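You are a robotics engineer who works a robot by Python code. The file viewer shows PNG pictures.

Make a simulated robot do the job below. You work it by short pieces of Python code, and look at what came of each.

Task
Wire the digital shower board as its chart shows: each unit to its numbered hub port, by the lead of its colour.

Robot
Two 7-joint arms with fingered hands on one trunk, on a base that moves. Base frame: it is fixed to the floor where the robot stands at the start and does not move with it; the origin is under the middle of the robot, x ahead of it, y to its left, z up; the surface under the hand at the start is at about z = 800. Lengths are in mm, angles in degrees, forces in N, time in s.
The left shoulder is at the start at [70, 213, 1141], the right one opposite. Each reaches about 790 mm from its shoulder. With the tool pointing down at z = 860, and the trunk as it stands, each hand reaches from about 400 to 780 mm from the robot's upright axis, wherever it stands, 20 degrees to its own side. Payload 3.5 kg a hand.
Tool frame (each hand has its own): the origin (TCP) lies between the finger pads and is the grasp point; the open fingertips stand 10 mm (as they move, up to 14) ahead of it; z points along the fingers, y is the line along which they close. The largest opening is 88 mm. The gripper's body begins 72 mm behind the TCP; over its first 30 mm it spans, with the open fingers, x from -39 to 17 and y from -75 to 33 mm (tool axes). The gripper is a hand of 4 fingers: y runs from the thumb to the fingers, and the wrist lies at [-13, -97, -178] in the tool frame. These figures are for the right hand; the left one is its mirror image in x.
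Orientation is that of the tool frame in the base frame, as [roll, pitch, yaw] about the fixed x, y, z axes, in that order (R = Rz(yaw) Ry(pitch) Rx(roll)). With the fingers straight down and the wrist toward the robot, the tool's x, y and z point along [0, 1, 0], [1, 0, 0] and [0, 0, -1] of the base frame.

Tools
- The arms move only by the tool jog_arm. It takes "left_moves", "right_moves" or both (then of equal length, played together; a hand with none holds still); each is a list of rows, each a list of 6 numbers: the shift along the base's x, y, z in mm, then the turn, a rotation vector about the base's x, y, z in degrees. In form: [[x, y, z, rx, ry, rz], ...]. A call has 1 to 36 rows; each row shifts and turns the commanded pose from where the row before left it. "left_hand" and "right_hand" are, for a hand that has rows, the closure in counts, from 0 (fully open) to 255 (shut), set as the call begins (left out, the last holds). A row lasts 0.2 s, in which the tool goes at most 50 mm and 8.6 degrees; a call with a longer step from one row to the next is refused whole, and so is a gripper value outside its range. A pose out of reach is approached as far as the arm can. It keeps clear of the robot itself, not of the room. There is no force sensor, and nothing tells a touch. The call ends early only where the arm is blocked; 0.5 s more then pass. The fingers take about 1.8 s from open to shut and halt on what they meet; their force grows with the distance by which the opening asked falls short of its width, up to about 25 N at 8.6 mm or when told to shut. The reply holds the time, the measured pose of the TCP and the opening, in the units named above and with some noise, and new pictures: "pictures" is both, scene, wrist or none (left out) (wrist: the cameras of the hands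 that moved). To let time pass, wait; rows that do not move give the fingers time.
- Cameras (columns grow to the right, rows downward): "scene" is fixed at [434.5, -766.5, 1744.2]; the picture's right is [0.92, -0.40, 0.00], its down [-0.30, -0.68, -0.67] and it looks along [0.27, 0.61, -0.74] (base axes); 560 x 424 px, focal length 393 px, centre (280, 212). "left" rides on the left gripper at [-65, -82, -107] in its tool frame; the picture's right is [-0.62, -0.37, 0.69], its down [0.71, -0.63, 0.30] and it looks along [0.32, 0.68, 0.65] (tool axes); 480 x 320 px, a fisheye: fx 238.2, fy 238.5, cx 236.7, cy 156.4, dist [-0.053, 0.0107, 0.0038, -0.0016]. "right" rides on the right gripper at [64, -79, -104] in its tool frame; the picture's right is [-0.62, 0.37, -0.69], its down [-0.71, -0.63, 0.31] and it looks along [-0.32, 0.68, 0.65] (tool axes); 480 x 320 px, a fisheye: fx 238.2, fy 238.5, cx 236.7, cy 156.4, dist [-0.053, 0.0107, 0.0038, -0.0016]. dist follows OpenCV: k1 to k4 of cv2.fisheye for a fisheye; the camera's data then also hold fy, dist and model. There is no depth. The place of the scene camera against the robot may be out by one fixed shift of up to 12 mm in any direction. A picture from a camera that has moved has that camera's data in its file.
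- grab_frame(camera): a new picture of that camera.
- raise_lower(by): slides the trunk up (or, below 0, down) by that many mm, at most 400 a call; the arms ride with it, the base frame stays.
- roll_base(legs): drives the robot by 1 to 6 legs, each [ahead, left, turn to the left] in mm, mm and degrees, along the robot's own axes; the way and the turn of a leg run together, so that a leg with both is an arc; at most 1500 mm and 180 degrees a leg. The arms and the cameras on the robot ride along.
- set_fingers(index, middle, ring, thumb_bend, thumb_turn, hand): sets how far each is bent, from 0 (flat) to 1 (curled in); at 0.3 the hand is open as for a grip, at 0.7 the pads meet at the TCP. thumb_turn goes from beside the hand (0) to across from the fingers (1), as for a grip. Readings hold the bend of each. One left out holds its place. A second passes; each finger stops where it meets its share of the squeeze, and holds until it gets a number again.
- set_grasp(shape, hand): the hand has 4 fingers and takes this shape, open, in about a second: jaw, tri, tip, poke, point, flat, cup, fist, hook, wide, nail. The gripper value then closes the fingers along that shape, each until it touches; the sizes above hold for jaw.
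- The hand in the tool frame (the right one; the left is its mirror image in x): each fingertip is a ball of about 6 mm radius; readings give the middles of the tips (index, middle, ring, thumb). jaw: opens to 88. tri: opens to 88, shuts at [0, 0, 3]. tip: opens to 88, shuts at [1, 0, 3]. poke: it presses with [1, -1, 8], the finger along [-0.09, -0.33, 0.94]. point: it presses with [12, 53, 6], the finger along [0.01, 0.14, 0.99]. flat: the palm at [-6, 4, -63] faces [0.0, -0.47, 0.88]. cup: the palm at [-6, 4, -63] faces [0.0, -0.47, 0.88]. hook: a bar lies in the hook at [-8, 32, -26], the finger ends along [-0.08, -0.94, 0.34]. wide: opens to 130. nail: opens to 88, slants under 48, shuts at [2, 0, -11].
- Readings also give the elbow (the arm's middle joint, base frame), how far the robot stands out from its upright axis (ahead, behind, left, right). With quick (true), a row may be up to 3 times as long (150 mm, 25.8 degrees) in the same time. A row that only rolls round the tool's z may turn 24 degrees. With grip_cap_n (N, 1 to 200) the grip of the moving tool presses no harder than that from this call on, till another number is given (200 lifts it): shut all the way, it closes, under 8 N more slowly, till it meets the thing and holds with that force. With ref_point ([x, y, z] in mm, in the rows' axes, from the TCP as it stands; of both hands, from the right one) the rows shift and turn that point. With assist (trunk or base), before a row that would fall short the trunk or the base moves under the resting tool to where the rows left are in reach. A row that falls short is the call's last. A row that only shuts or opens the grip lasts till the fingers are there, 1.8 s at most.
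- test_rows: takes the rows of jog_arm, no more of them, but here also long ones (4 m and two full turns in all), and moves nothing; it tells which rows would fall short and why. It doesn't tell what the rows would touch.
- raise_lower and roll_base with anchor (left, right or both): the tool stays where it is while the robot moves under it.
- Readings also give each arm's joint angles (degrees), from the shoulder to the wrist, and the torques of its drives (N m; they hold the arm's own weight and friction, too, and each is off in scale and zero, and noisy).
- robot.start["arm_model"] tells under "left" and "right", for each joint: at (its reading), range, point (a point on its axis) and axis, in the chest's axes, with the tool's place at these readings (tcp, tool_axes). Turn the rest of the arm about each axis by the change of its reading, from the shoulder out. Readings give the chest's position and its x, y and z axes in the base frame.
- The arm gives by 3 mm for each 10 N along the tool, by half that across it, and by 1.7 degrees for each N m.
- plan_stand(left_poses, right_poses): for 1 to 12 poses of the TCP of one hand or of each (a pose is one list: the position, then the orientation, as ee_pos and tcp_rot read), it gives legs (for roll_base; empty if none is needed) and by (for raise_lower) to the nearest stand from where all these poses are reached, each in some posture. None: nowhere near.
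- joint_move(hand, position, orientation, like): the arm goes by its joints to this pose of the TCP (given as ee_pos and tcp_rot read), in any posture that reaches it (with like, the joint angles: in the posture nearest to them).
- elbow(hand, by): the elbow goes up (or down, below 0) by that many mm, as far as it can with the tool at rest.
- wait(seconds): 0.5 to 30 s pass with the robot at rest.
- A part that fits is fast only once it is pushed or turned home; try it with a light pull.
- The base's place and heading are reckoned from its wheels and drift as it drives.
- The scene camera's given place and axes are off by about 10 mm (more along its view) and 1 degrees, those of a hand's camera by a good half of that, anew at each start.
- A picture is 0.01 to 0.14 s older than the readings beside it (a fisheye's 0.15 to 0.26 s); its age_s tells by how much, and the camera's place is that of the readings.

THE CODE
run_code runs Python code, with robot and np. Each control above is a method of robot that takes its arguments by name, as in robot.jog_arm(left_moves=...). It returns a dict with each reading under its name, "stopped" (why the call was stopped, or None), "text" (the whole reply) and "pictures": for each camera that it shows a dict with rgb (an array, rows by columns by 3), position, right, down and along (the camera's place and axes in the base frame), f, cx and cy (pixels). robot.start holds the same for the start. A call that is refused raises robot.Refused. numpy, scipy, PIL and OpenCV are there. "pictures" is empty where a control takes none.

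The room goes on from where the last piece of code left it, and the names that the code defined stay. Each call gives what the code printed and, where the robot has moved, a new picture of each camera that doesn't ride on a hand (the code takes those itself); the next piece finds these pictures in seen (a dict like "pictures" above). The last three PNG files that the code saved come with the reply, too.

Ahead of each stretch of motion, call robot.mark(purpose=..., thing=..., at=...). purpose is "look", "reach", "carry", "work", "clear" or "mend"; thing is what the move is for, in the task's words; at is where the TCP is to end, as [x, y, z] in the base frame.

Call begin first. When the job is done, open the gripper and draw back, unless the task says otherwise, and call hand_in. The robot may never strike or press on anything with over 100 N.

Request:
begin()

```text
The code runs in /workdir/runs/start0.
t: 0.0
left_ee_pos: [459.9, 46.4, 1203.5]
left_tcp_rot: [-179.9, -0.1, 90.1]
left_opening: 87.5
left_shape: jaw
left_bend: [0.3, 0.3, 0.3, 0.3, 0.97]
left_fingertips: [[-4.9, 48.5, 1.8], [9.5, 49.5, 3.0], [22.4, 49.5, -0.1], [-0.2, -49.8, 0.8]]
left_joint angles: [162.0, 11.2, 59.0, 99.0, 61.6, -30.2, -4.0]
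left_joint torques: [6.85, 2.21, 2.52, -4.65, -0.06, 0.5, -0.01]
left_elbow: [174.4, 246.9, 1414.8]
right_ee_pos: [421.8, -305.6, 1157.5]
right_tcp_rot: [-180.0, 0.1, 90.0]
right_opening: 87.5
right_shape: jaw
right_bend: [0.3, 0.3, 0.3, 0.3, 0.97]
right_fingertips: [[4.7, 48.8, 1.8], [-9.3, 50.4, 2.5], [-24.1, 50.2, 0.5], [0.3, -50.3, 1.2]]
right_joint angles: [169.8, -19.9, -52.0, 120.1, -52.5, -24.6, -4.8]
right_joint torques: [6.42, -0.5, -2.69, -4.68, -0.11, 0.49, 0.04]
right_elbow: [139.0, -134.1, 1417.6]
trunk travel left (down, up): [-704.0, 136.0]
robot x, y, heading: [-0.0, 0.5, -0.1]
stands out: [524.0, 265.0, 310.0, 358.0]
chest position: [2.6, -0.2, 1141.0]
chest axes: [[1.0, 0.0, -0.0022], [0.0, 1.0, 0.0003], [0.0022, -0.0003, 1.0]]
at 0 s; pictures: scene
```

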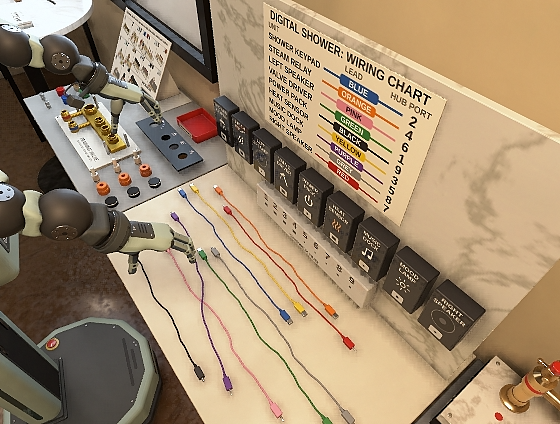

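```python
import numpy as np, cv2, json
from PIL import Image
print({k:(v if k not in('pictures','text') else None) for k,v in robot.start.items()})
print(robot.start['pictures'].keys())
fr={}
for c in ['scene','left','right']:
    r=robot.grab_frame(camera=c)
    p=r['pictures'][c]; fr[c]=p
    print(c,{k:v for k,v in p.items() if k!='rgb'})
def save(rgb,name,s=3,box=None):
    im=Image.fromarray(np.asarray(rgb).astype(np.uint8))
    if box: im=im.crop(box)
    im=im.resize((int(im.width*s),int(im.height*s)),Image.LANCZOS); im.save(name)
save(fr['scene']['rgb'],'scene.png',3)
save(fr['left']['rgb'],'left.png',2.5)
save(fr['right']['rgb'],'right.png',2.5)
```

```text
{'stopped': None, 'text': None, 't': 0.0, 'left_ee_pos': [459.9, 46.4, 1203.5], 'left_tcp_rot': [-179.9, -0.1, 90.1], 'left_opening': 87.5, 'left_shape': 'jaw', 'left_bend': [0.3, 0.3, 0.3, 0.3, 0.97], 'left_fingertips': [[-4.9, 48.5, 1.8], [9.5, 49.5, 3.0], [22.4, 49.5, -0.1], [-0.2, -49.8, 0.8]], 'left_joint angles': [162.0, 11.2, 59.0, 99.0, 61.6, -30.2, -4.0], 'left_joint torques': [6.85, 2.21, 2.52, -4.65, -0.06, 0.5, -0.01], 'left_elbow': [174.4, 246.9, 1414.8], 'right_ee_pos': [421.8, -305.6, 1157.5], 'right_tcp_rot': [-180.0, 0.1, 90.0], 'right_opening': 87.5, 'right_shape': 'jaw', 'right_bend': [0.3, 0.3, 0.3, 0.3, 0.97], 'right_fingertips': [[4.7, 48.8, 1.8], [-9.3, 50.4, 2.5], [-24.1, 50.2, 0.5], [0.3, -50.3, 1.2]], 'right_joint angles': [169.8, -19.9, -52.0, 120.1, -52.5, -24.6, -4.8], 'right_joint torques': [6.42, -0.5, -2.69, -4.68, -0.11, 0.49, 0.04], 'right_elbow': [139.0, -134.1, 1417.6], 'trunk travel left (down, up)': [-704.0, 136.0], 'robot x, y, heading': [-0.0, 0.5, -0.1], 'stands out': [524.0, 265.0, 310.0, 358.0], 'chest position': [2.6, -0.2, 1141.0], 'chest axes': [[1.0, 0.0, -0.0022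], [0.0, 1.0, 0.0003], [0.0022, -0.0003, 1.0]], 'pictures': None, 'arm_model': {'left': {'at': [161.99, 11.19, 59.0, 99.03, 61.59, -30.23, -3.97], 'range': [[-66.0, 170.0], [-23.0, 147.0], [-147.0, 147.0], [2.0, 144.0], [-84.0, 84.0], [-115.0, 115.0], [-172.0, 172.0]], 'point': [[67.5, 145.8, 0.3], [67.5, 213.3, 0.2], [94.2, 230.5, 82.9], [172.1, 246.3, 275.7], [291.1, 57.3, 270.0], [357.8, 59.8, 242.2], [391.0, 59.7, 198.4]], 'axis': [[0.0, -1.0, 0.0003], [-0.9517, 0.0001, 0.307], [-0.3012, -0.1944, -0.9335], [0.7851, 0.5051, -0.3585], [0.3824, 0.06, 0.9221], [0.0551, -0.9976, 0.0421], [-0.6045, 0.0003, 0.7966]], 'slides': [False, False, False, False, False, False, False], 'tcp': [455.3, 47.1, 64.7], 'tool_axes': [[0.0, 1.0, -0.0003], [1.0, 0.0, 0.0033], [0.0033, -0.0003, -1.0]]}, 'right': {'at': [169.81, -19.91, -51.99, 120.1, -52.46, -24.62, -4.85], 'range': [[-66.0, 170.0], [-23.0, 147.0], [-147.0, 147.0], [2.0, 144.0], [-84.0, 84.0], [-115.0, 115.0], [-172.0, 172.0]], 'point': [[67.5, -145.0, 0.4], [67.5, -212.5, 0.4], [82.1, -182.3, 82.3], [134.9, -133.4, 278.1], [255.5, -315.5, 230.7], [319.1, -318.1, 196.5], [352.4, -318.1, 152.7]], 'axis': [[0.0, -1.0, 0.0003], [0.9846, -0.0001, -0.1748], [0.1643, 0.3408, 0.9257], [0.7391, 0.5789, -0.3443], [-0.4698, 0.0766, -0.8795], [-0.0676, -0.9964, -0.0507], [0.6045, -0.0004, -0.7966]], 'slides': [False, False, False, False, False, False, False], 'tcp': [416.6, -305.5, 19.0], 'tool_axes': [[0.0003, 1.0, -0.0004], [1.0, -0.0003, 0.0034], [0.0034, -0.0004, -1.0]]}}}
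dict_keys(['scene', 'right', 'left'])
scene {'position': array([ 434.5, -766.5, 1744.2]), 'right': array([ 0.9158, -0.4016,  0.    ]), 'down': array([-0.298 , -0.6796, -0.6703]), 'along': array([ 0.2692,  0.6139, -0.742 ]), 'f': 392.7, 'cx': 280.0, 'cy': 212.0, 'age_s': 0.106}
left {'position': array([ 377.9,  -18.7, 1311.2]), 'right': array([-0.3695, -0.6191, -0.6929]), 'down': array([-0.6298,  0.7152, -0.3032]), 'along': array([ 0.6833,  0.3244, -0.6542]), 'f': 238.2, 'cx': 236.7, 'cy': 156.4, 'fy': 238.5, 'dist': array([-0.053 ,  0.0107,  0.0038, -0.0016]), 'model': 'fisheye', 'age_s': 0.235}
right {'position': array([ 343.8, -242.2, 1261.8]), 'right': array([ 0.3695, -0.6209,  0.6913]), 'down': array([-0.6306, -0.714 , -0.3043]), 'along': array([ 0.6825, -0.3236, -0.6553]), 'f': 238.2, 'cx': 236.7, 'cy': 156.4, 'fy': 238.5, 'dist': array([-0.053 ,  0.0107,  0.0038, -0.0016]), 'model': 'fisheye', 'age_s': 0.207}
at 0 s; pictures: scene.png, left.png, right.png
```

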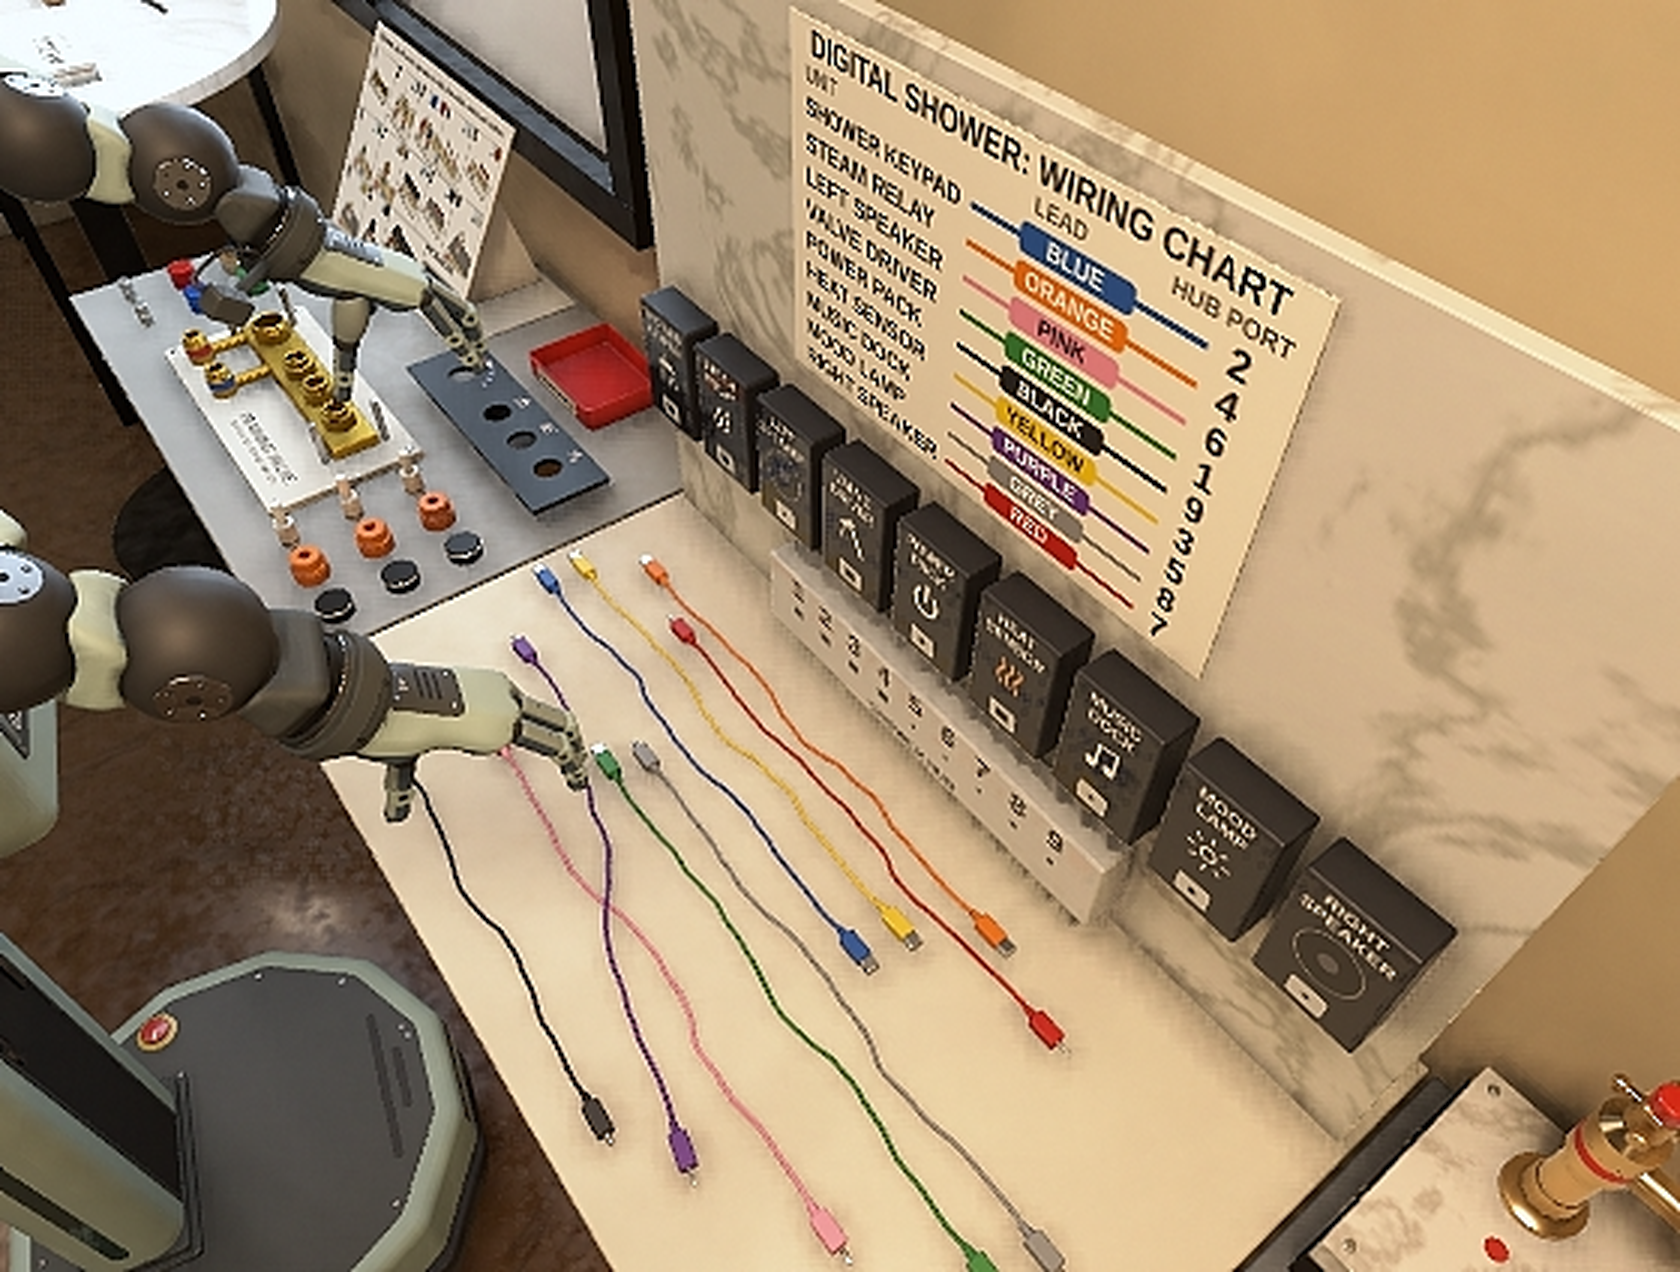

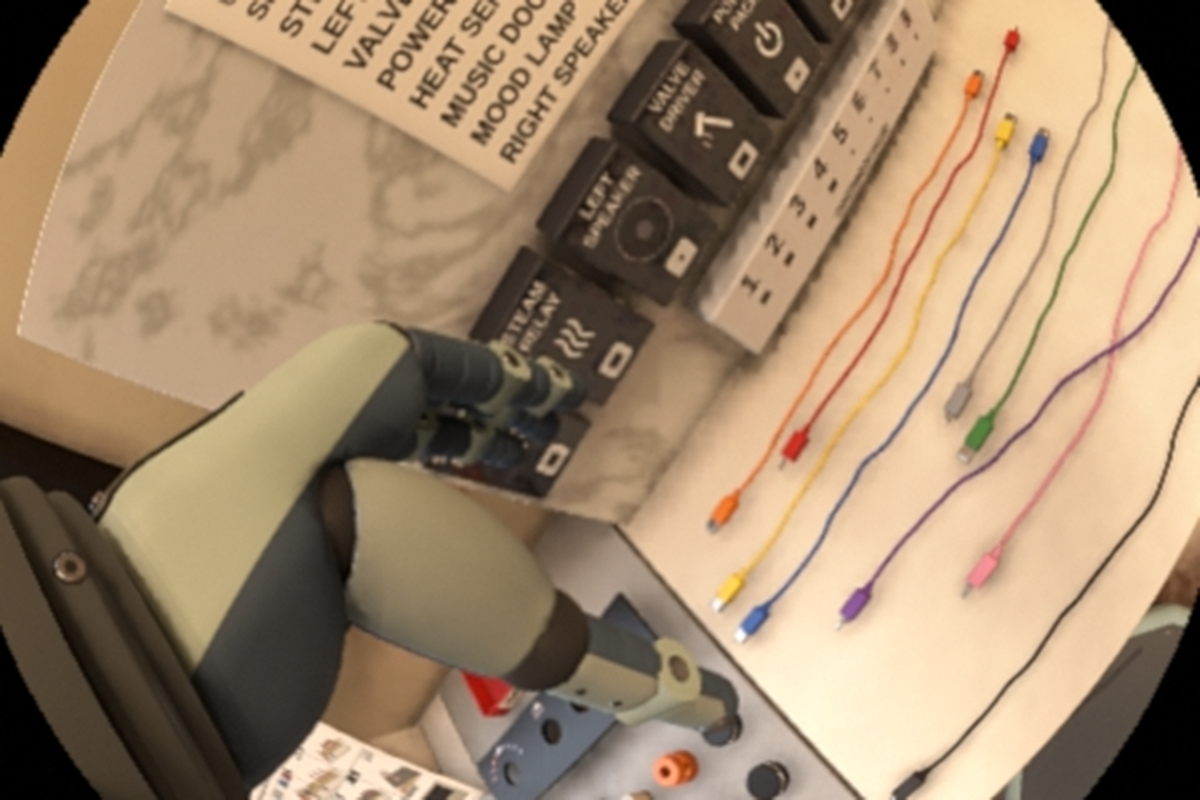

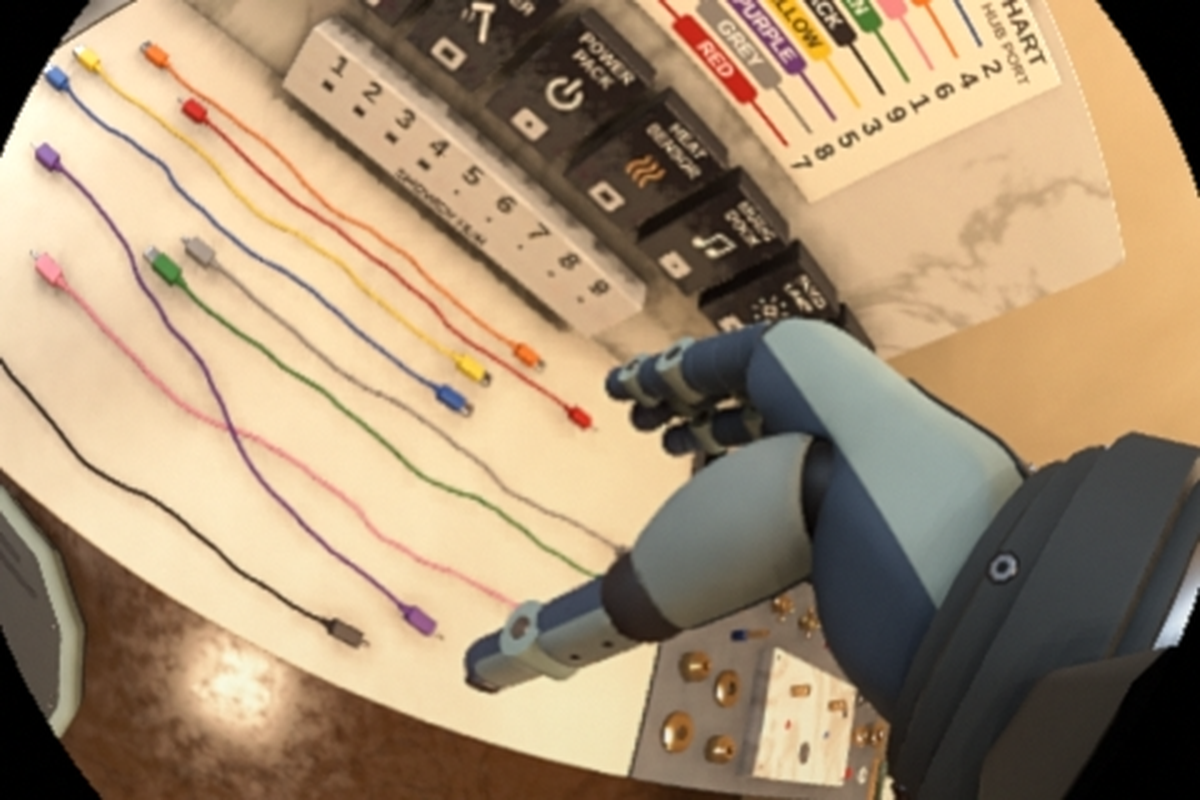

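```python
def avg(c,n=8):
    ps=[robot.grab_frame(camera=c)['pictures'][c] for i in range(n)]
    p=dict(ps[-1]); p['rgb']=np.mean([q['rgb'].astype(float) for q in ps],0)
    for k in ['position','right','down','along']:
        p[k]=np.mean([np.array(q[k],float) for q in ps],0)
    p['std']=np.std([q['rgb'].astype(float) for q in ps],0).mean()
    return p
import time
t0=time.time()
F0={c:avg(c,10) for c in ['scene','left','right']}
print(time.time()-t0,[F0[c]['std'] for c in F0])
def save(rgb,name,s=3,box=None,gamma=1.0):
    a=np.clip(np.asarray(rgb,float),0,255)
    a=255*(a/255)**gamma
    im=Image.fromarray(a.astype(np.uint8))
    if box: im=im.crop(box)
    im=im.resize((int(im.width*s),int(im.height*s)),Image.BICUBIC); im.save(name)
save(F0['scene']['rgb'],'a.png',5,(200,80,500,360),0.8)
save(F0['scene']['rgb'],'b.png',6,(130,170,380,424))
save(F0['right']['rgb'],'c.png',5,(0,0,300,280))
print(robot.grab_frame(camera='left').keys())
```

```text
14.70437502861023 [np.float64(0.6948879680439894), np.float64(6.042356424831372), np.float64(4.706885745419331)]
dict_keys(['stopped', 'text', 'taken', 'pictures'])
at 0 s; pictures: a.png, b.png, c.png
```

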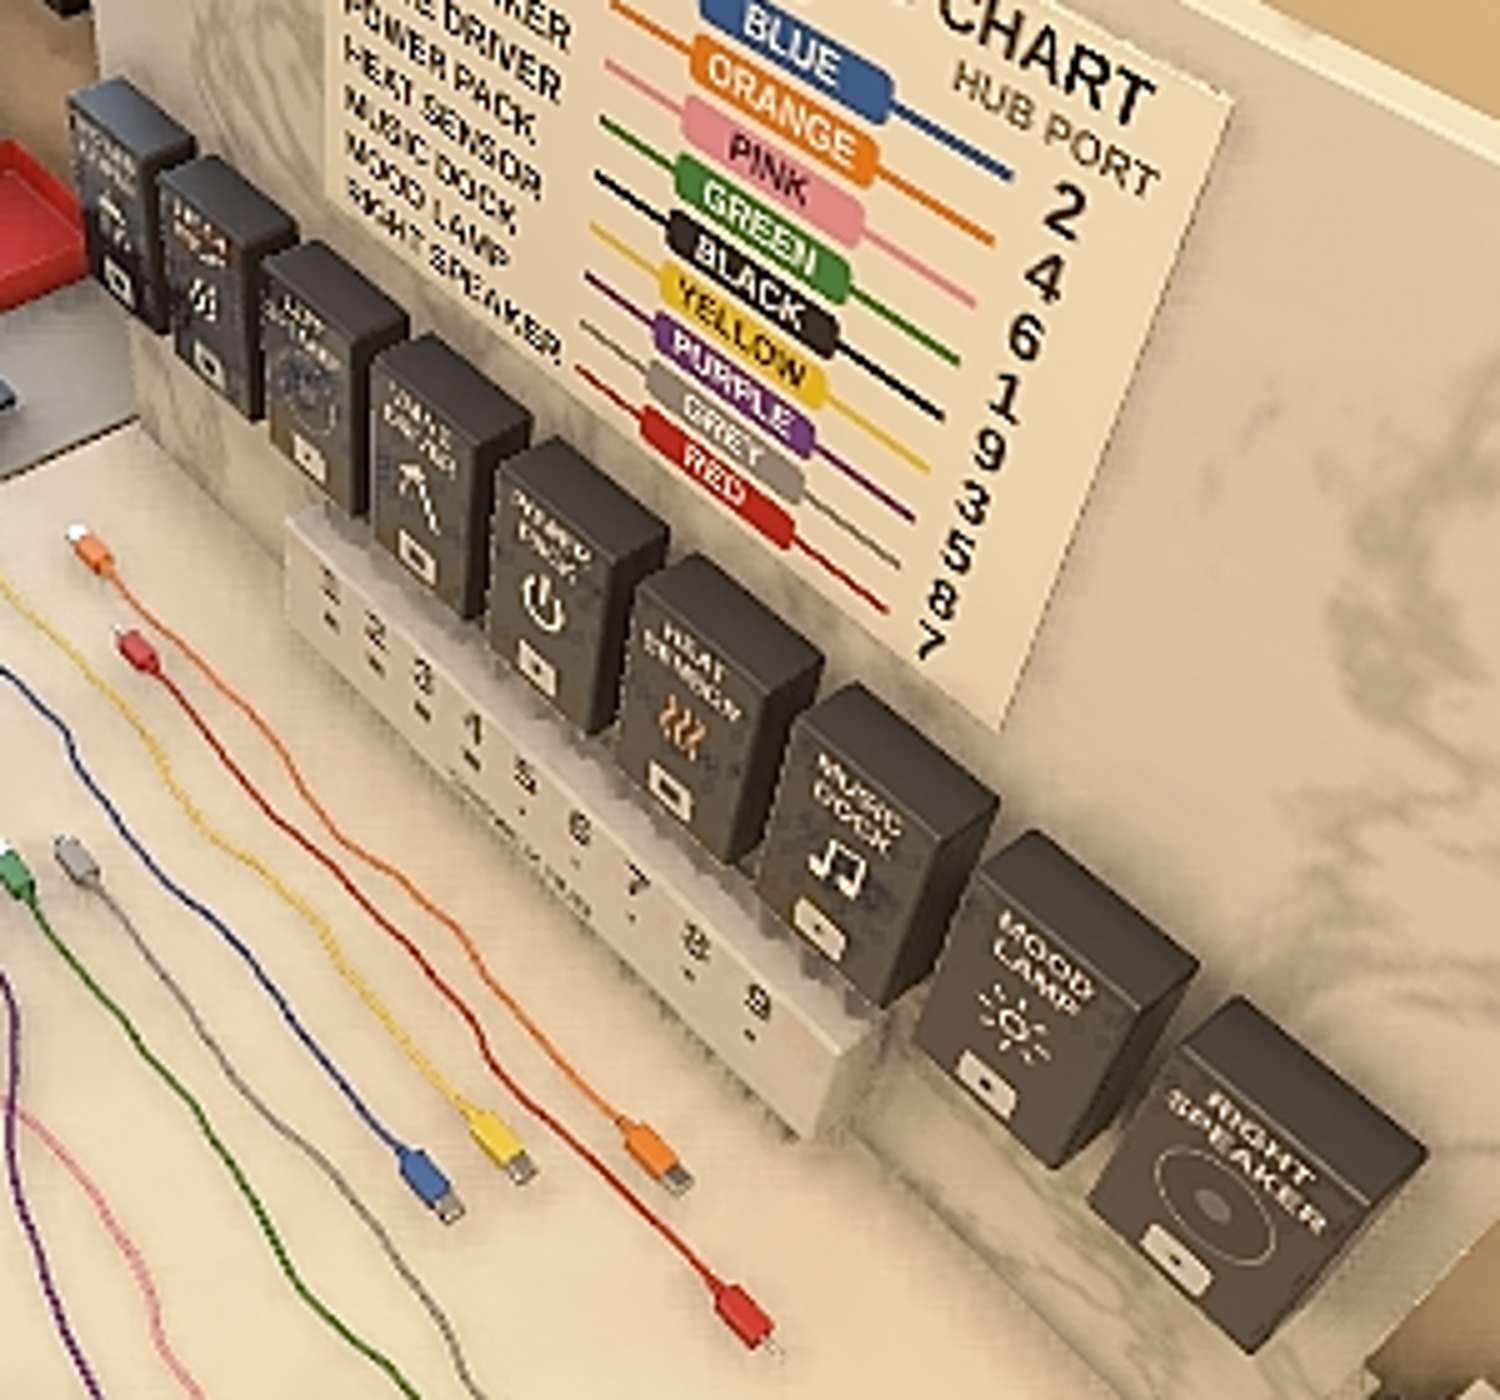

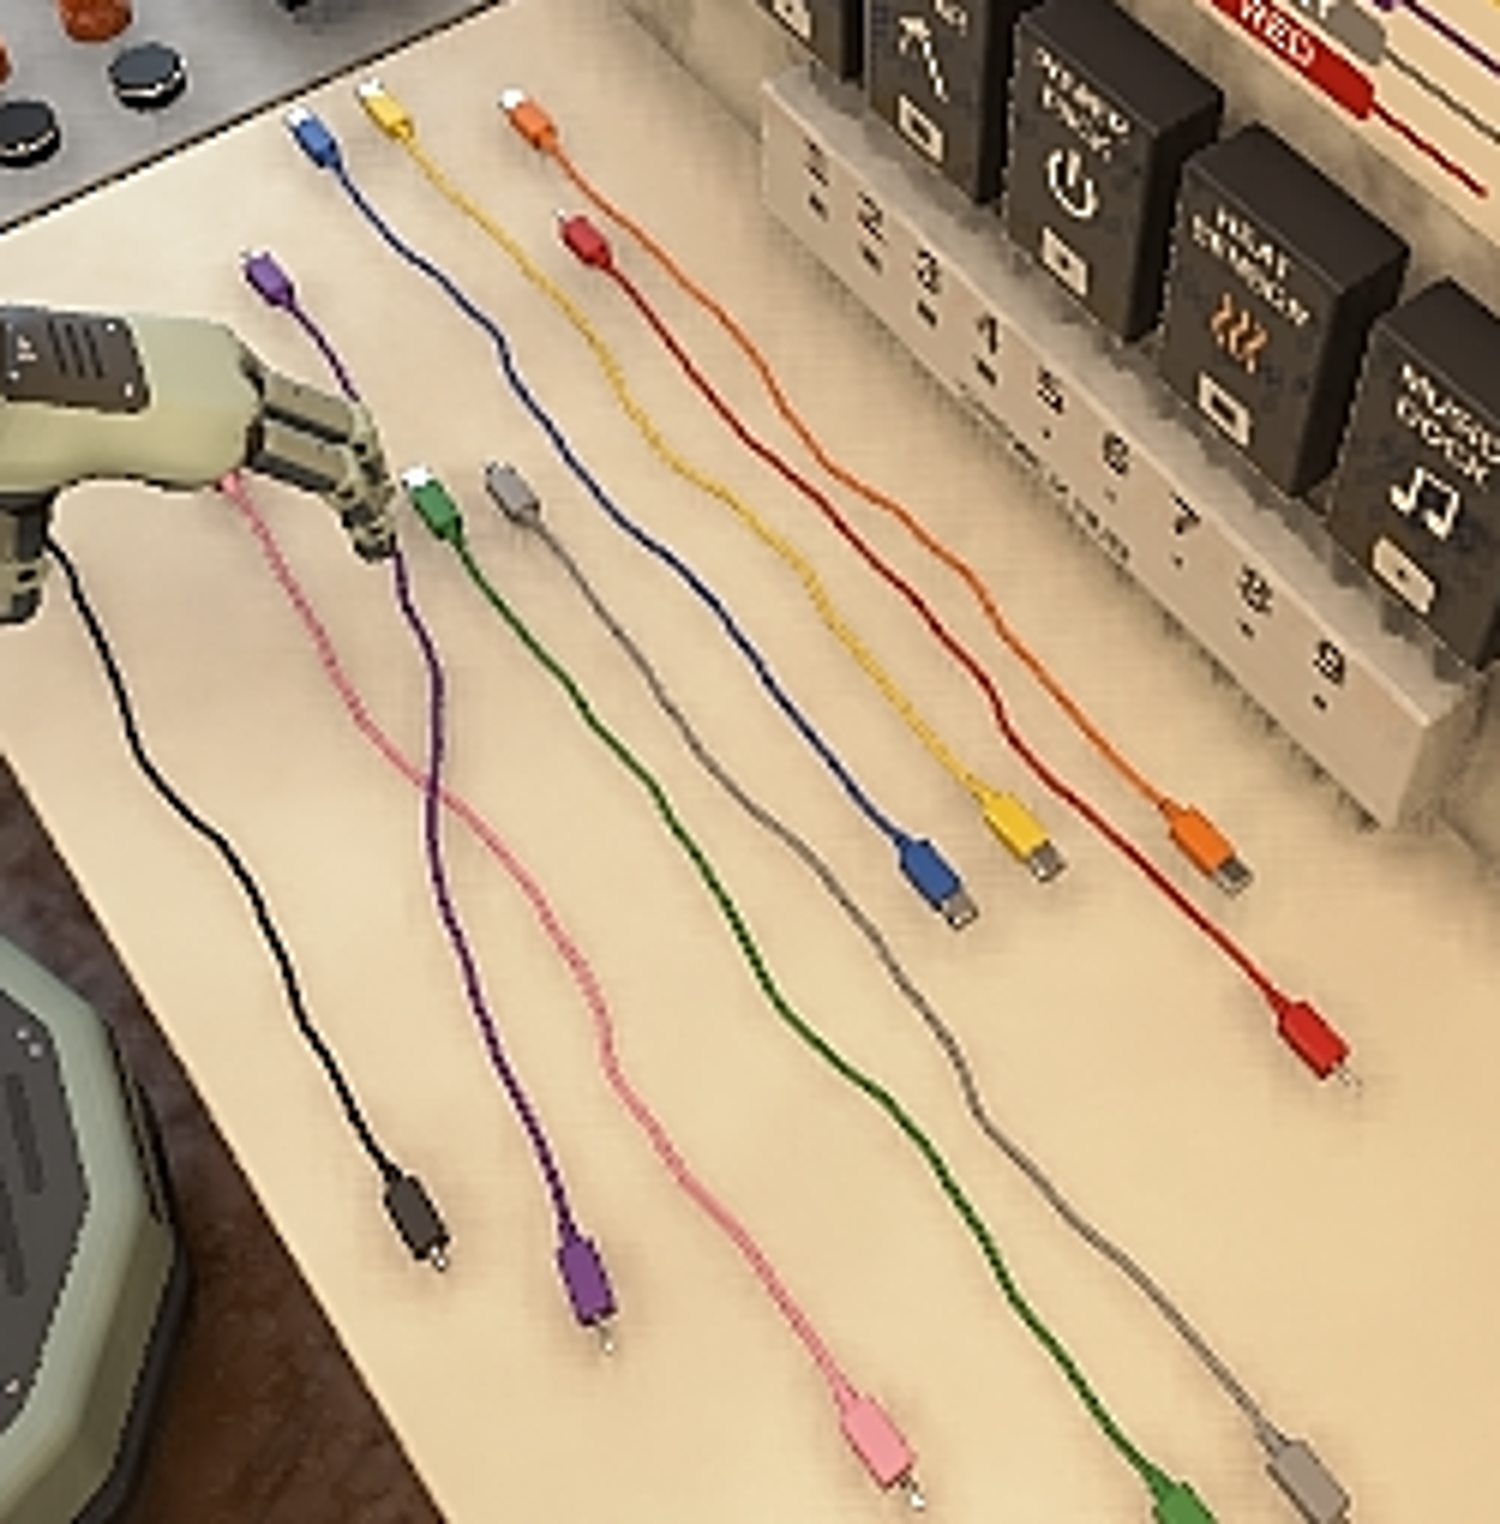

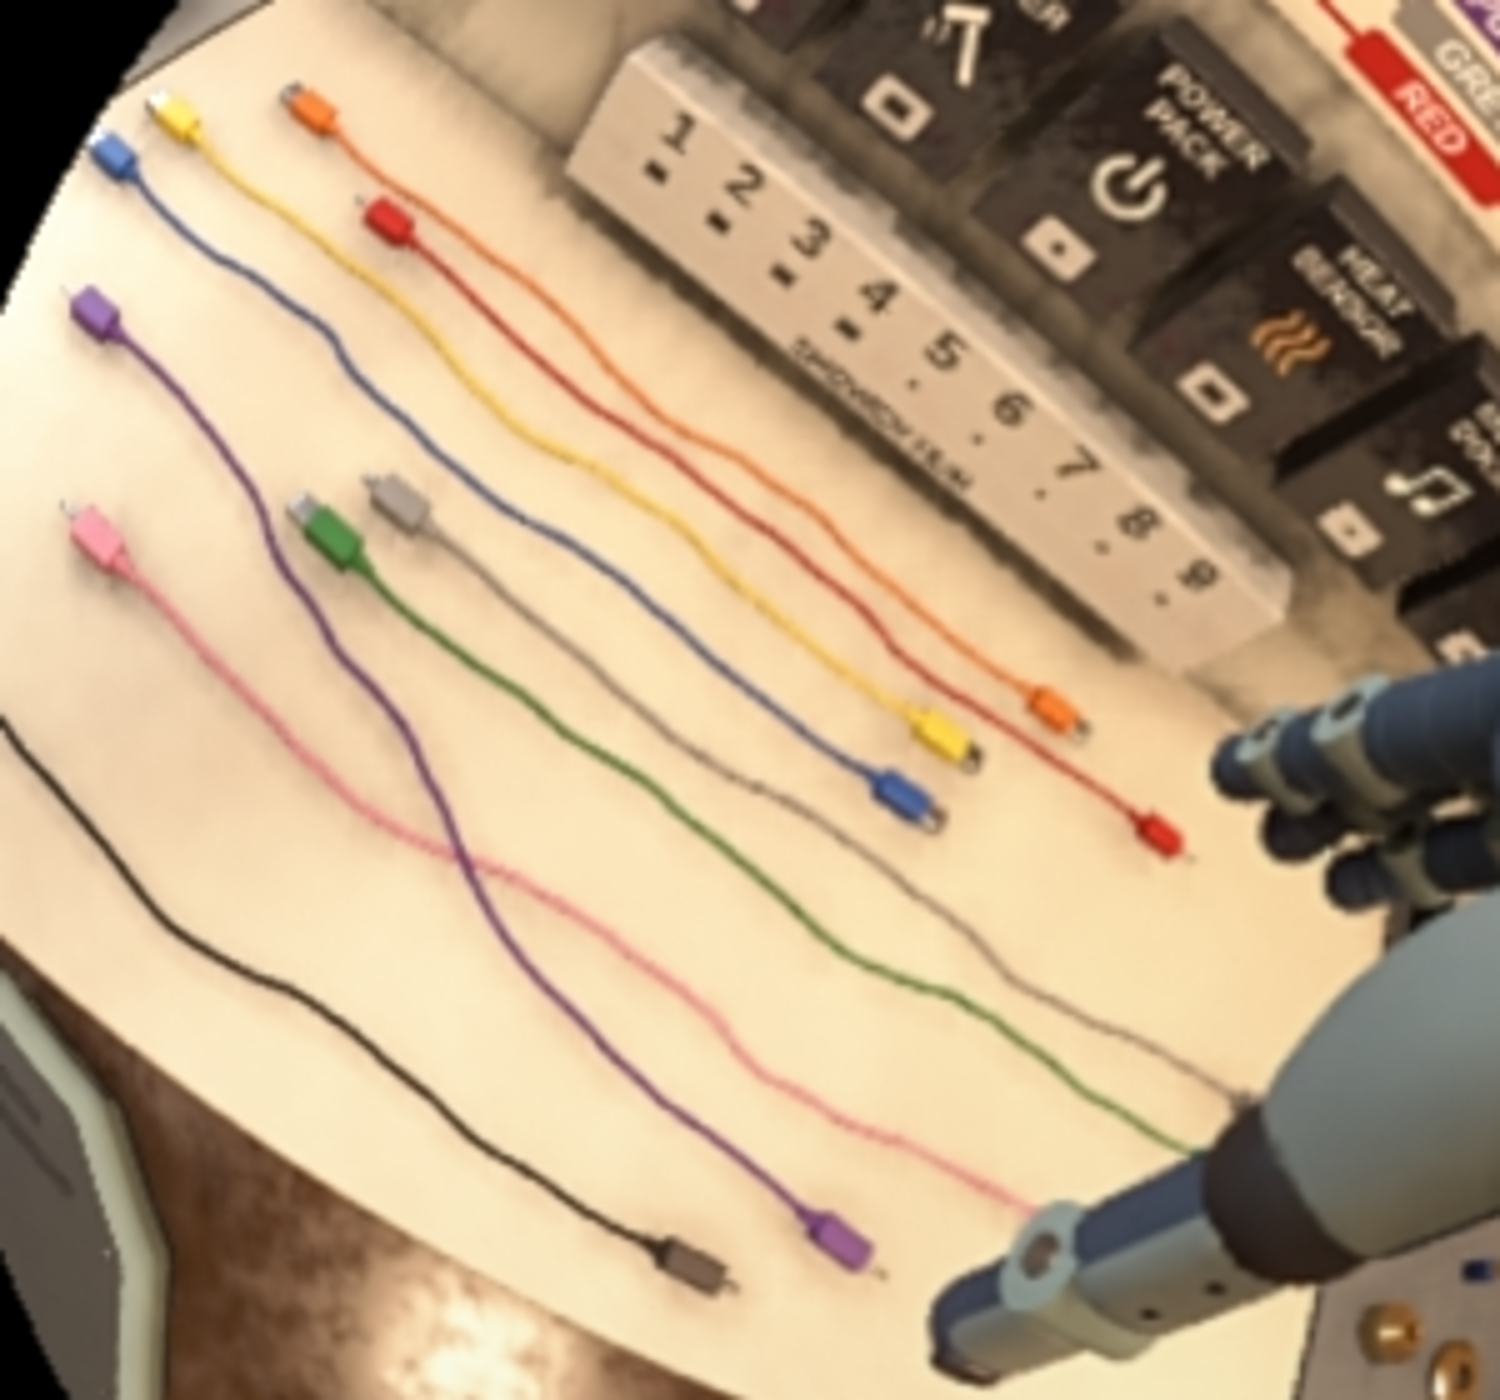

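```python
save(F0['left']['rgb'],'a.png',6,(190,0,440,230))
save(F0['left']['rgb'],'b.png',6,(260,120,480,320))
save(F0['right']['rgb'],'c.png',6,(100,0,340,170))
print(robot.grab_frame(camera='left')['text'])
print([m for m in dir(robot) if not m.startswith('_')])
```

```text
taken
['Refused', 'start']
at 0 s; pictures: a.png, b.png, c.png
```

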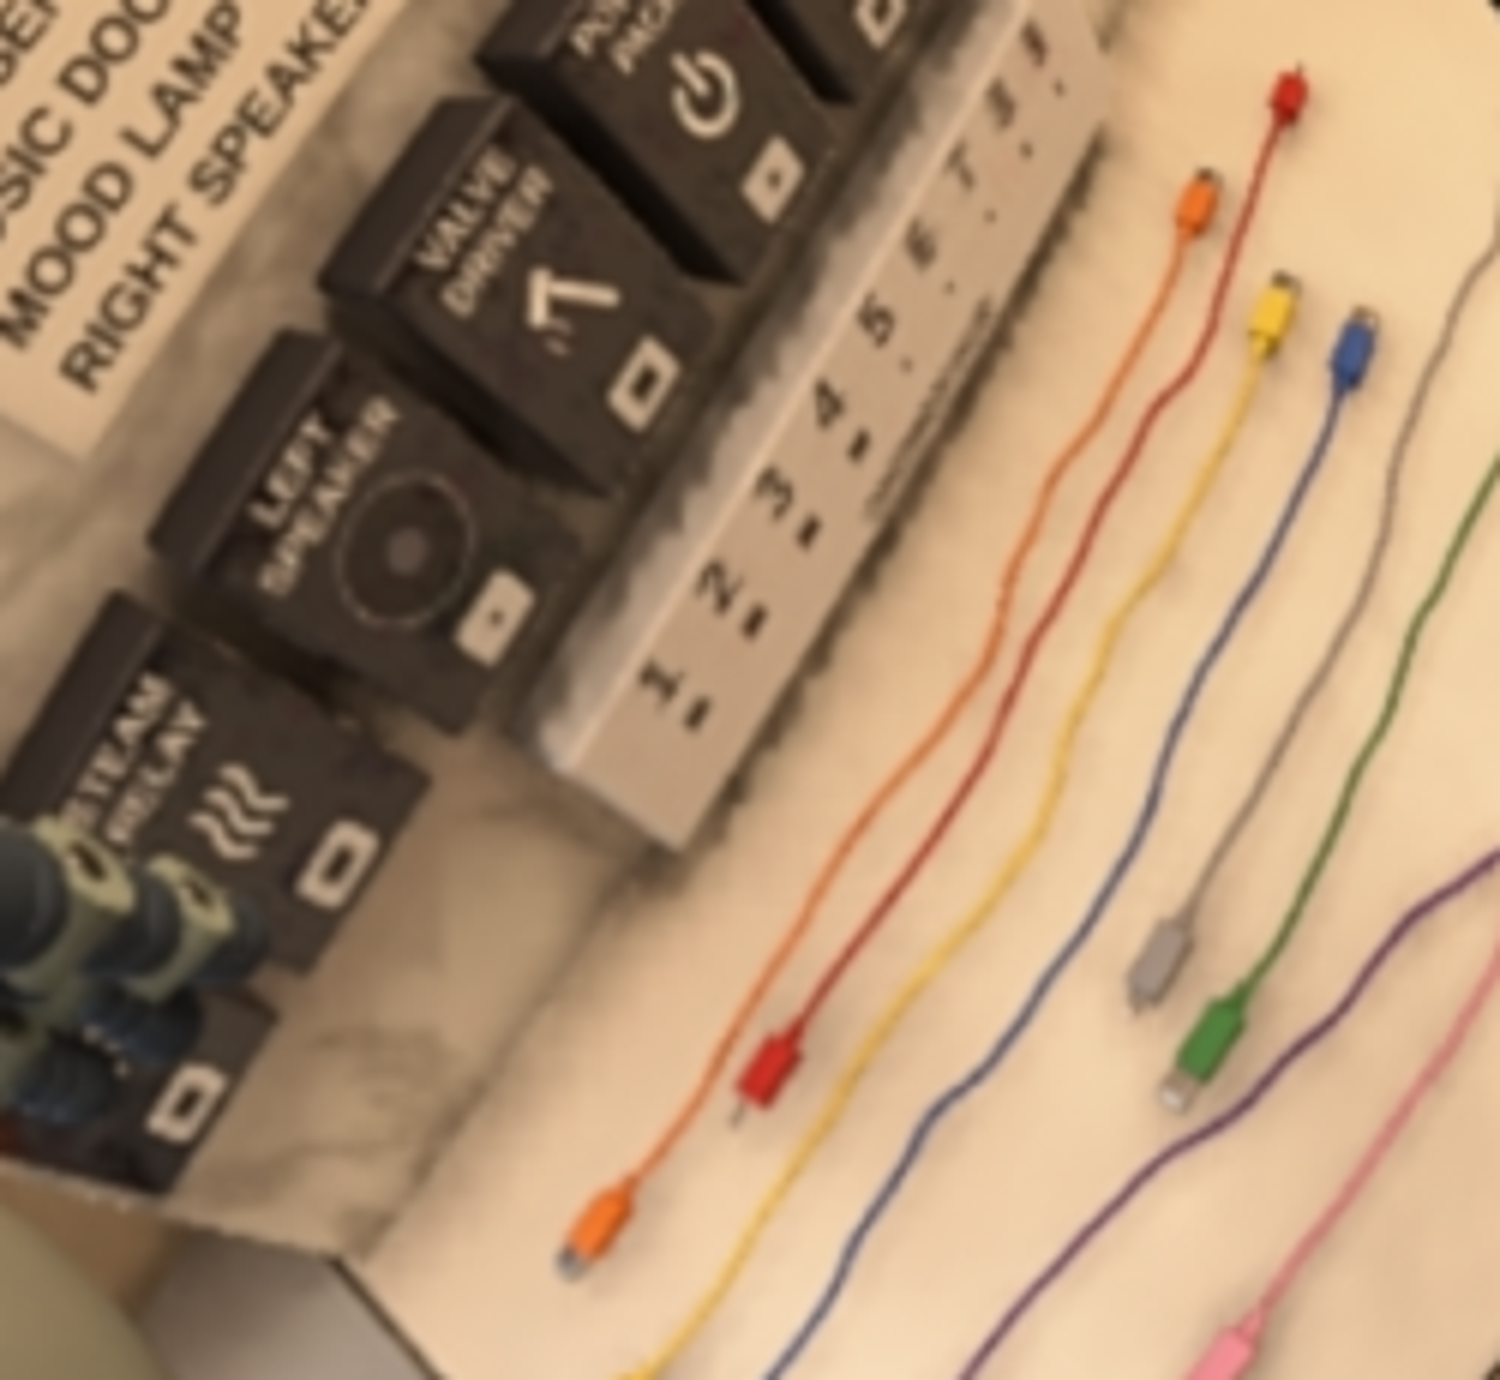

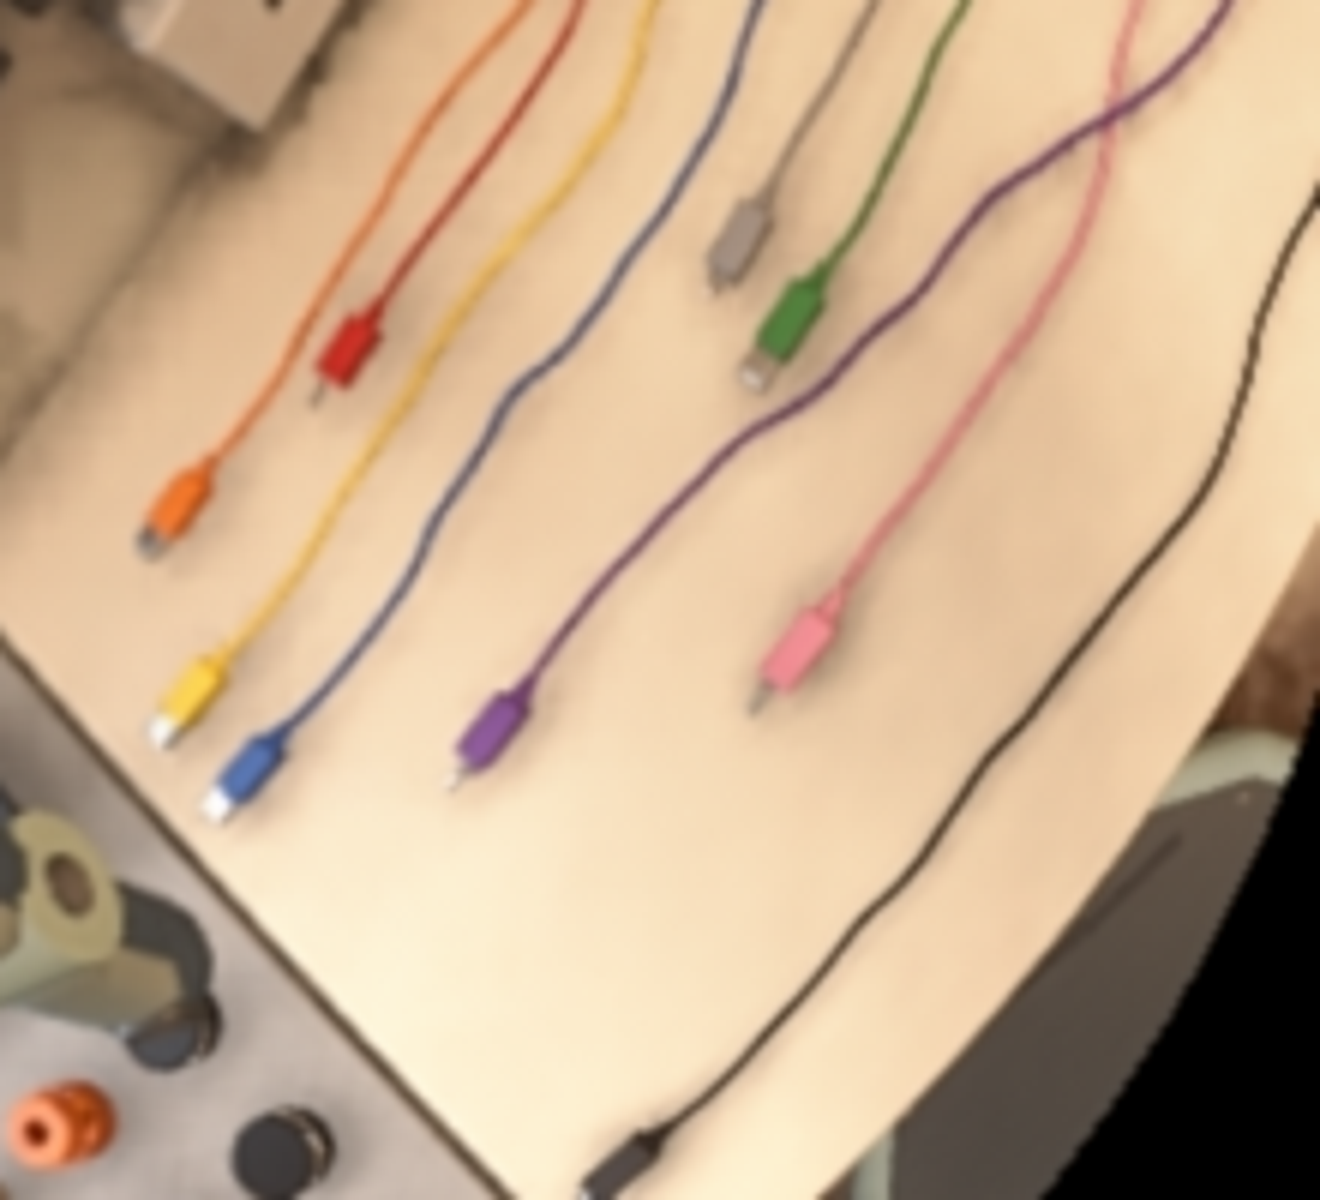

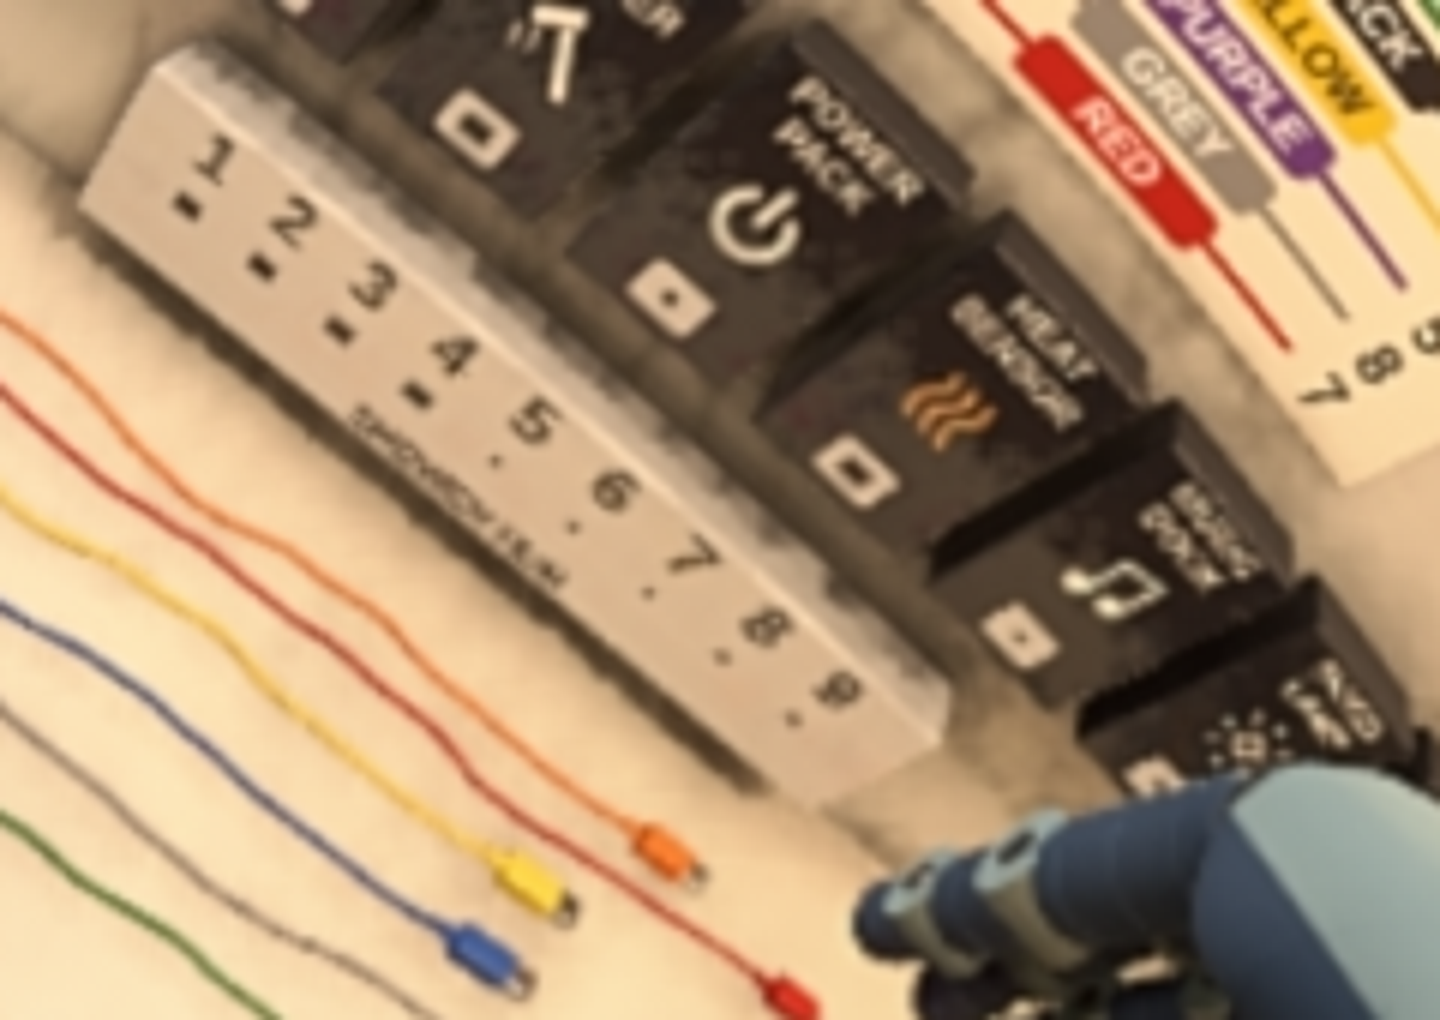

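```python
from scipy.spatial.transform import Rotation as Rot
from scipy.optimize import least_squares
np.set_printoptions(precision=2,suppress=True,linewidth=160)
KD=np.array([-0.053,0.0107,0.0038,-0.0016])
def camR(p):
    M=np.array([p['right'],p['down'],p['along']],float).T
    u,s,vt=np.linalg.svd(M); return u@vt
# continuous pixel coordinates (pixel i covers i..i+1)
def projc(Pc,fish):
    Pc=np.asarray(Pc,float)
    if not fish:
        return np.stack([392.7*Pc[...,0]/Pc[...,2]+280,392.7*Pc[...,1]/Pc[...,2]+212],-1)
    r=np.hypot(Pc[...,0],Pc[...,1])+1e-12; th=np.arctan2(r,Pc[...,2])
    td=th*(1+KD[0]*th**2+KD[1]*th**4+KD[2]*th**6+KD[3]*th**8)
    return np.stack([238.2*td*Pc[...,0]/r+237.2,238.5*td*Pc[...,1]/r+156.9],-1)
def unprojc(uv,fish):
    uv=np.asarray(uv,float)
    if not fish:
        d=np.stack([(uv[...,0]-280)/392.7,(uv[...,1]-212)/392.7,np.ones(uv.shape[:-1])],-1)
        return d/np.linalg.norm(d,axis=-1,keepdims=True)
    x=(uv[...,0]-237.2)/238.2;y=(uv[...,1]-156.9)/238.5;td=np.hypot(x,y)+1e-12;th=td.copy()
    for i in range(12): th=td/(1+KD[0]*th**2+KD[1]*th**4+KD[2]*th**6+KD[3]*th**8)
    return np.stack([np.sin(th)*x/td,np.sin(th)*y/td,np.cos(th)],-1)
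def conv(d,s,o): return {k:np.array(v)/s+np.array(o) for k,v in d.items()}
O0={'scene':{},'left':{},'right':{}}
O0['scene'].update(conv(dict(H1=(331,622),H2=(376,666),H3=(423,712),H4=(472,760),H5=(521,811),H6=(575,864),H7=(631,917),H8=(689,975),H9=(750,1035),U1=(118,287),U2=(210,367),U3=(310,458),U4=(417,557),U5=(537,667),U6=(670,790),U7=(819,929),U8=(986,1083),U9=(1176,1260)),5,(200,80)))
O0['scene'].update(conv(dict(blueL=(316,141),yellowL=(387,114),orangeL=(531,123),redL=(585,241),purpleL=(269,281),greenL=(434,507),greyL=(513,493),blueR=(931,872),yellowR=(1016,823),orangeR=(1202,838),redR=(1313,1038),blackR=(415,1215),purpleR=(586,1279),pinkR=(878,1441),greyR=(1307,1483)),6,(130,170)))
O0['left'].update(conv(dict(H1=(696,714),H2=(754,621),H3=(809,532),H4=(859,446),H5=(906,364),H6=(950,288),H7=(990,214),H8=(1027,149),H9=(1061,86),U1=(186,1104),U2=(337,864),U3=(495,618),U4=(645,385),U5=(773,180),redR=(1289,97),orangeR=(1196,205),yellowR=(1273,315),blueR=(1352,350),greyL=(1160,962),greenL=(1209,1040),redL=(769,1071),orangeL=(596,1224)),6,(190,0)))
O0['left'].update(conv(dict(yellowL=(192,692),blueL=(249,770),purpleL=(492,732),pinkL=(798,651),blackL=(622,1168)),6,(260,120)))
O0['right'].update(conv(dict(H1=(187,206),H2=(262,267),H3=(339,330),H4=(417,395),H5=(495,460),H6=(572,526),H7=(648,592),H8=(723,656),H9=(794,719),U4=(477,130),U5=(671,298),U6=(854,472),U7=(1019,637),orangeR=(666,852),yellowR=(529,883),blueR=(482,956)),6,(100,0)))
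O0['right'].update(conv(dict(blueL=(114,158),yellowL=(177,116),orangeL=(313,110),redL=(388,221),purpleL=(95,313),pinkL=(96,537),greenL=(332,537),greyL=(399,503),redR=(1160,836),blackR=(693,1266),purpleR=(840,1242)),5,(0,0)))
cams=['scene','left','right']
plugn=sorted({k for c in cams for k in O0[c] if k[0] not in 'HU'})
def unpack(x):
    C={}
    for i,c in enumerate(cams):
        C[c]=(F0[c]['position']+x[6*i:6*i+3],Rot.from_rotvec(np.radians(x[6*i+3:6*i+6])).as_matrix()@camR(F0[c]))
    b=x[18:]
    P={}
    yaw=np.radians(b[0]); e=np.array([np.sin(yaw),-np.cos(yaw),0])
    for i in range(9):
        P['H%d'%(i+1)]=b[1:4]+e*b[4]*(i-4); P['U%d'%(i+1)]=b[5:8]+e*b[8]*(i-4)
    for i,k in enumerate(plugn): P[k]=np.array([b[10+2*i],b[11+2*i],b[9]])
    return C,P
def res(x):
    C,P=unpack(x); r=[]
    for c in cams:
        for k,uv in O0[c].items():
            r+=list((projc((P[k]-C[c][0])@C[c][1],c!='scene')-uv)/0.3)
    r+=list(x[0:3]/9)+list(x[3:6]/0.7)+list(x[6:9]/3.5)+list(x[9:12]/0.4)+list(x[12:15]/3.5)+list(x[15:18]/0.4)
    return np.array(r)
x0=np.r_[np.zeros(18),0,750,-170,850,30,750,-170,930,80,805,np.tile([550,-150],len(plugn))]
s=least_squares(res,x0); C0,P0=unpack(s.x)
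print(s.x[:18].reshape(3,6),s.x[18:28],np.sqrt(np.mean(s.fun**2)))
print(np.sqrt(np.diag(np.linalg.inv(s.jac.T@s.jac)))[:28])
for k in P0: print(k,P0[k])
```

```text
[[ 3.16 -8.67 -6.89 -0.15 -0.9  -1.2 ]
 [ 8.21 -2.09 -6.38  0.05 -0.27  0.58]
 [-8.69  3.41  7.42  0.31  0.29  0.22]] [  12.62  802.4  -185.97  856.5    46.    802.72 -186.02  976.35  102.3   790.88] 0.6499721857054134
[4.64 6.88 5.37 0.11 0.23 0.25 2.65 2.93 2.52 0.13 0.23 0.25 2.62 2.56 2.56 0.12 0.19 0.25 0.26 5.49 3.18 5.57 0.49 5.38 3.13 4.48 1.08 6.16]
H1 [762.21  -6.4  856.5 ]
U1 [713.34 213.28 976.35]
H2 [772.26 -51.29 856.5 ]
U2 [735.69 113.46 976.35]
H3 [782.3  -96.18 856.5 ]
U3 [758.03  13.63 976.35]
H4 [ 792.35 -141.08  856.5 ]
U4 [780.38 -86.2  976.35]
H5 [ 802.4  -185.97  856.5 ]
U5 [ 802.72 -186.02  976.35]
H6 [ 812.45 -230.86  856.5 ]
U6 [ 825.07 -285.85  976.35]
H7 [ 822.5  -275.76  856.5 ]
U7 [ 847.41 -385.67  976.35]
H8 [ 832.55 -320.65  856.5 ]
U8 [ 869.76 -485.5   976.35]
H9 [ 842.6  -365.54  856.5 ]
U9 [ 892.1  -585.33  976.35]
blackL [321.22 165.12 790.88]
blackR [ 422.83 -387.87  790.88]
blueL [547.76 211.29 790.88]
blueR [ 671.07 -338.48  790.88]
greenL [532.91 -60.73 790.88]
greyL [569.59 -67.57 790.88]
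greyR [ 692.24 -618.03  790.88]
orangeL [663.96 177.03 790.88]
orangeR [ 787.64 -373.95  790.88]
pinkL [441.46  12.5  790.88]
pinkR [ 554.27 -538.98  790.88]
purpleL [496.64 119.54 790.88]
purpleR [ 475.18 -438.34  790.88]
redL [659.94  77.4  790.88]
redR [ 784.01 -471.96  790.88]
yellowL [591.41 216.58 790.88]
yellowR [ 715.19 -333.58  790.88]
at 0 s; pictures: none, as the robot has not moved
```

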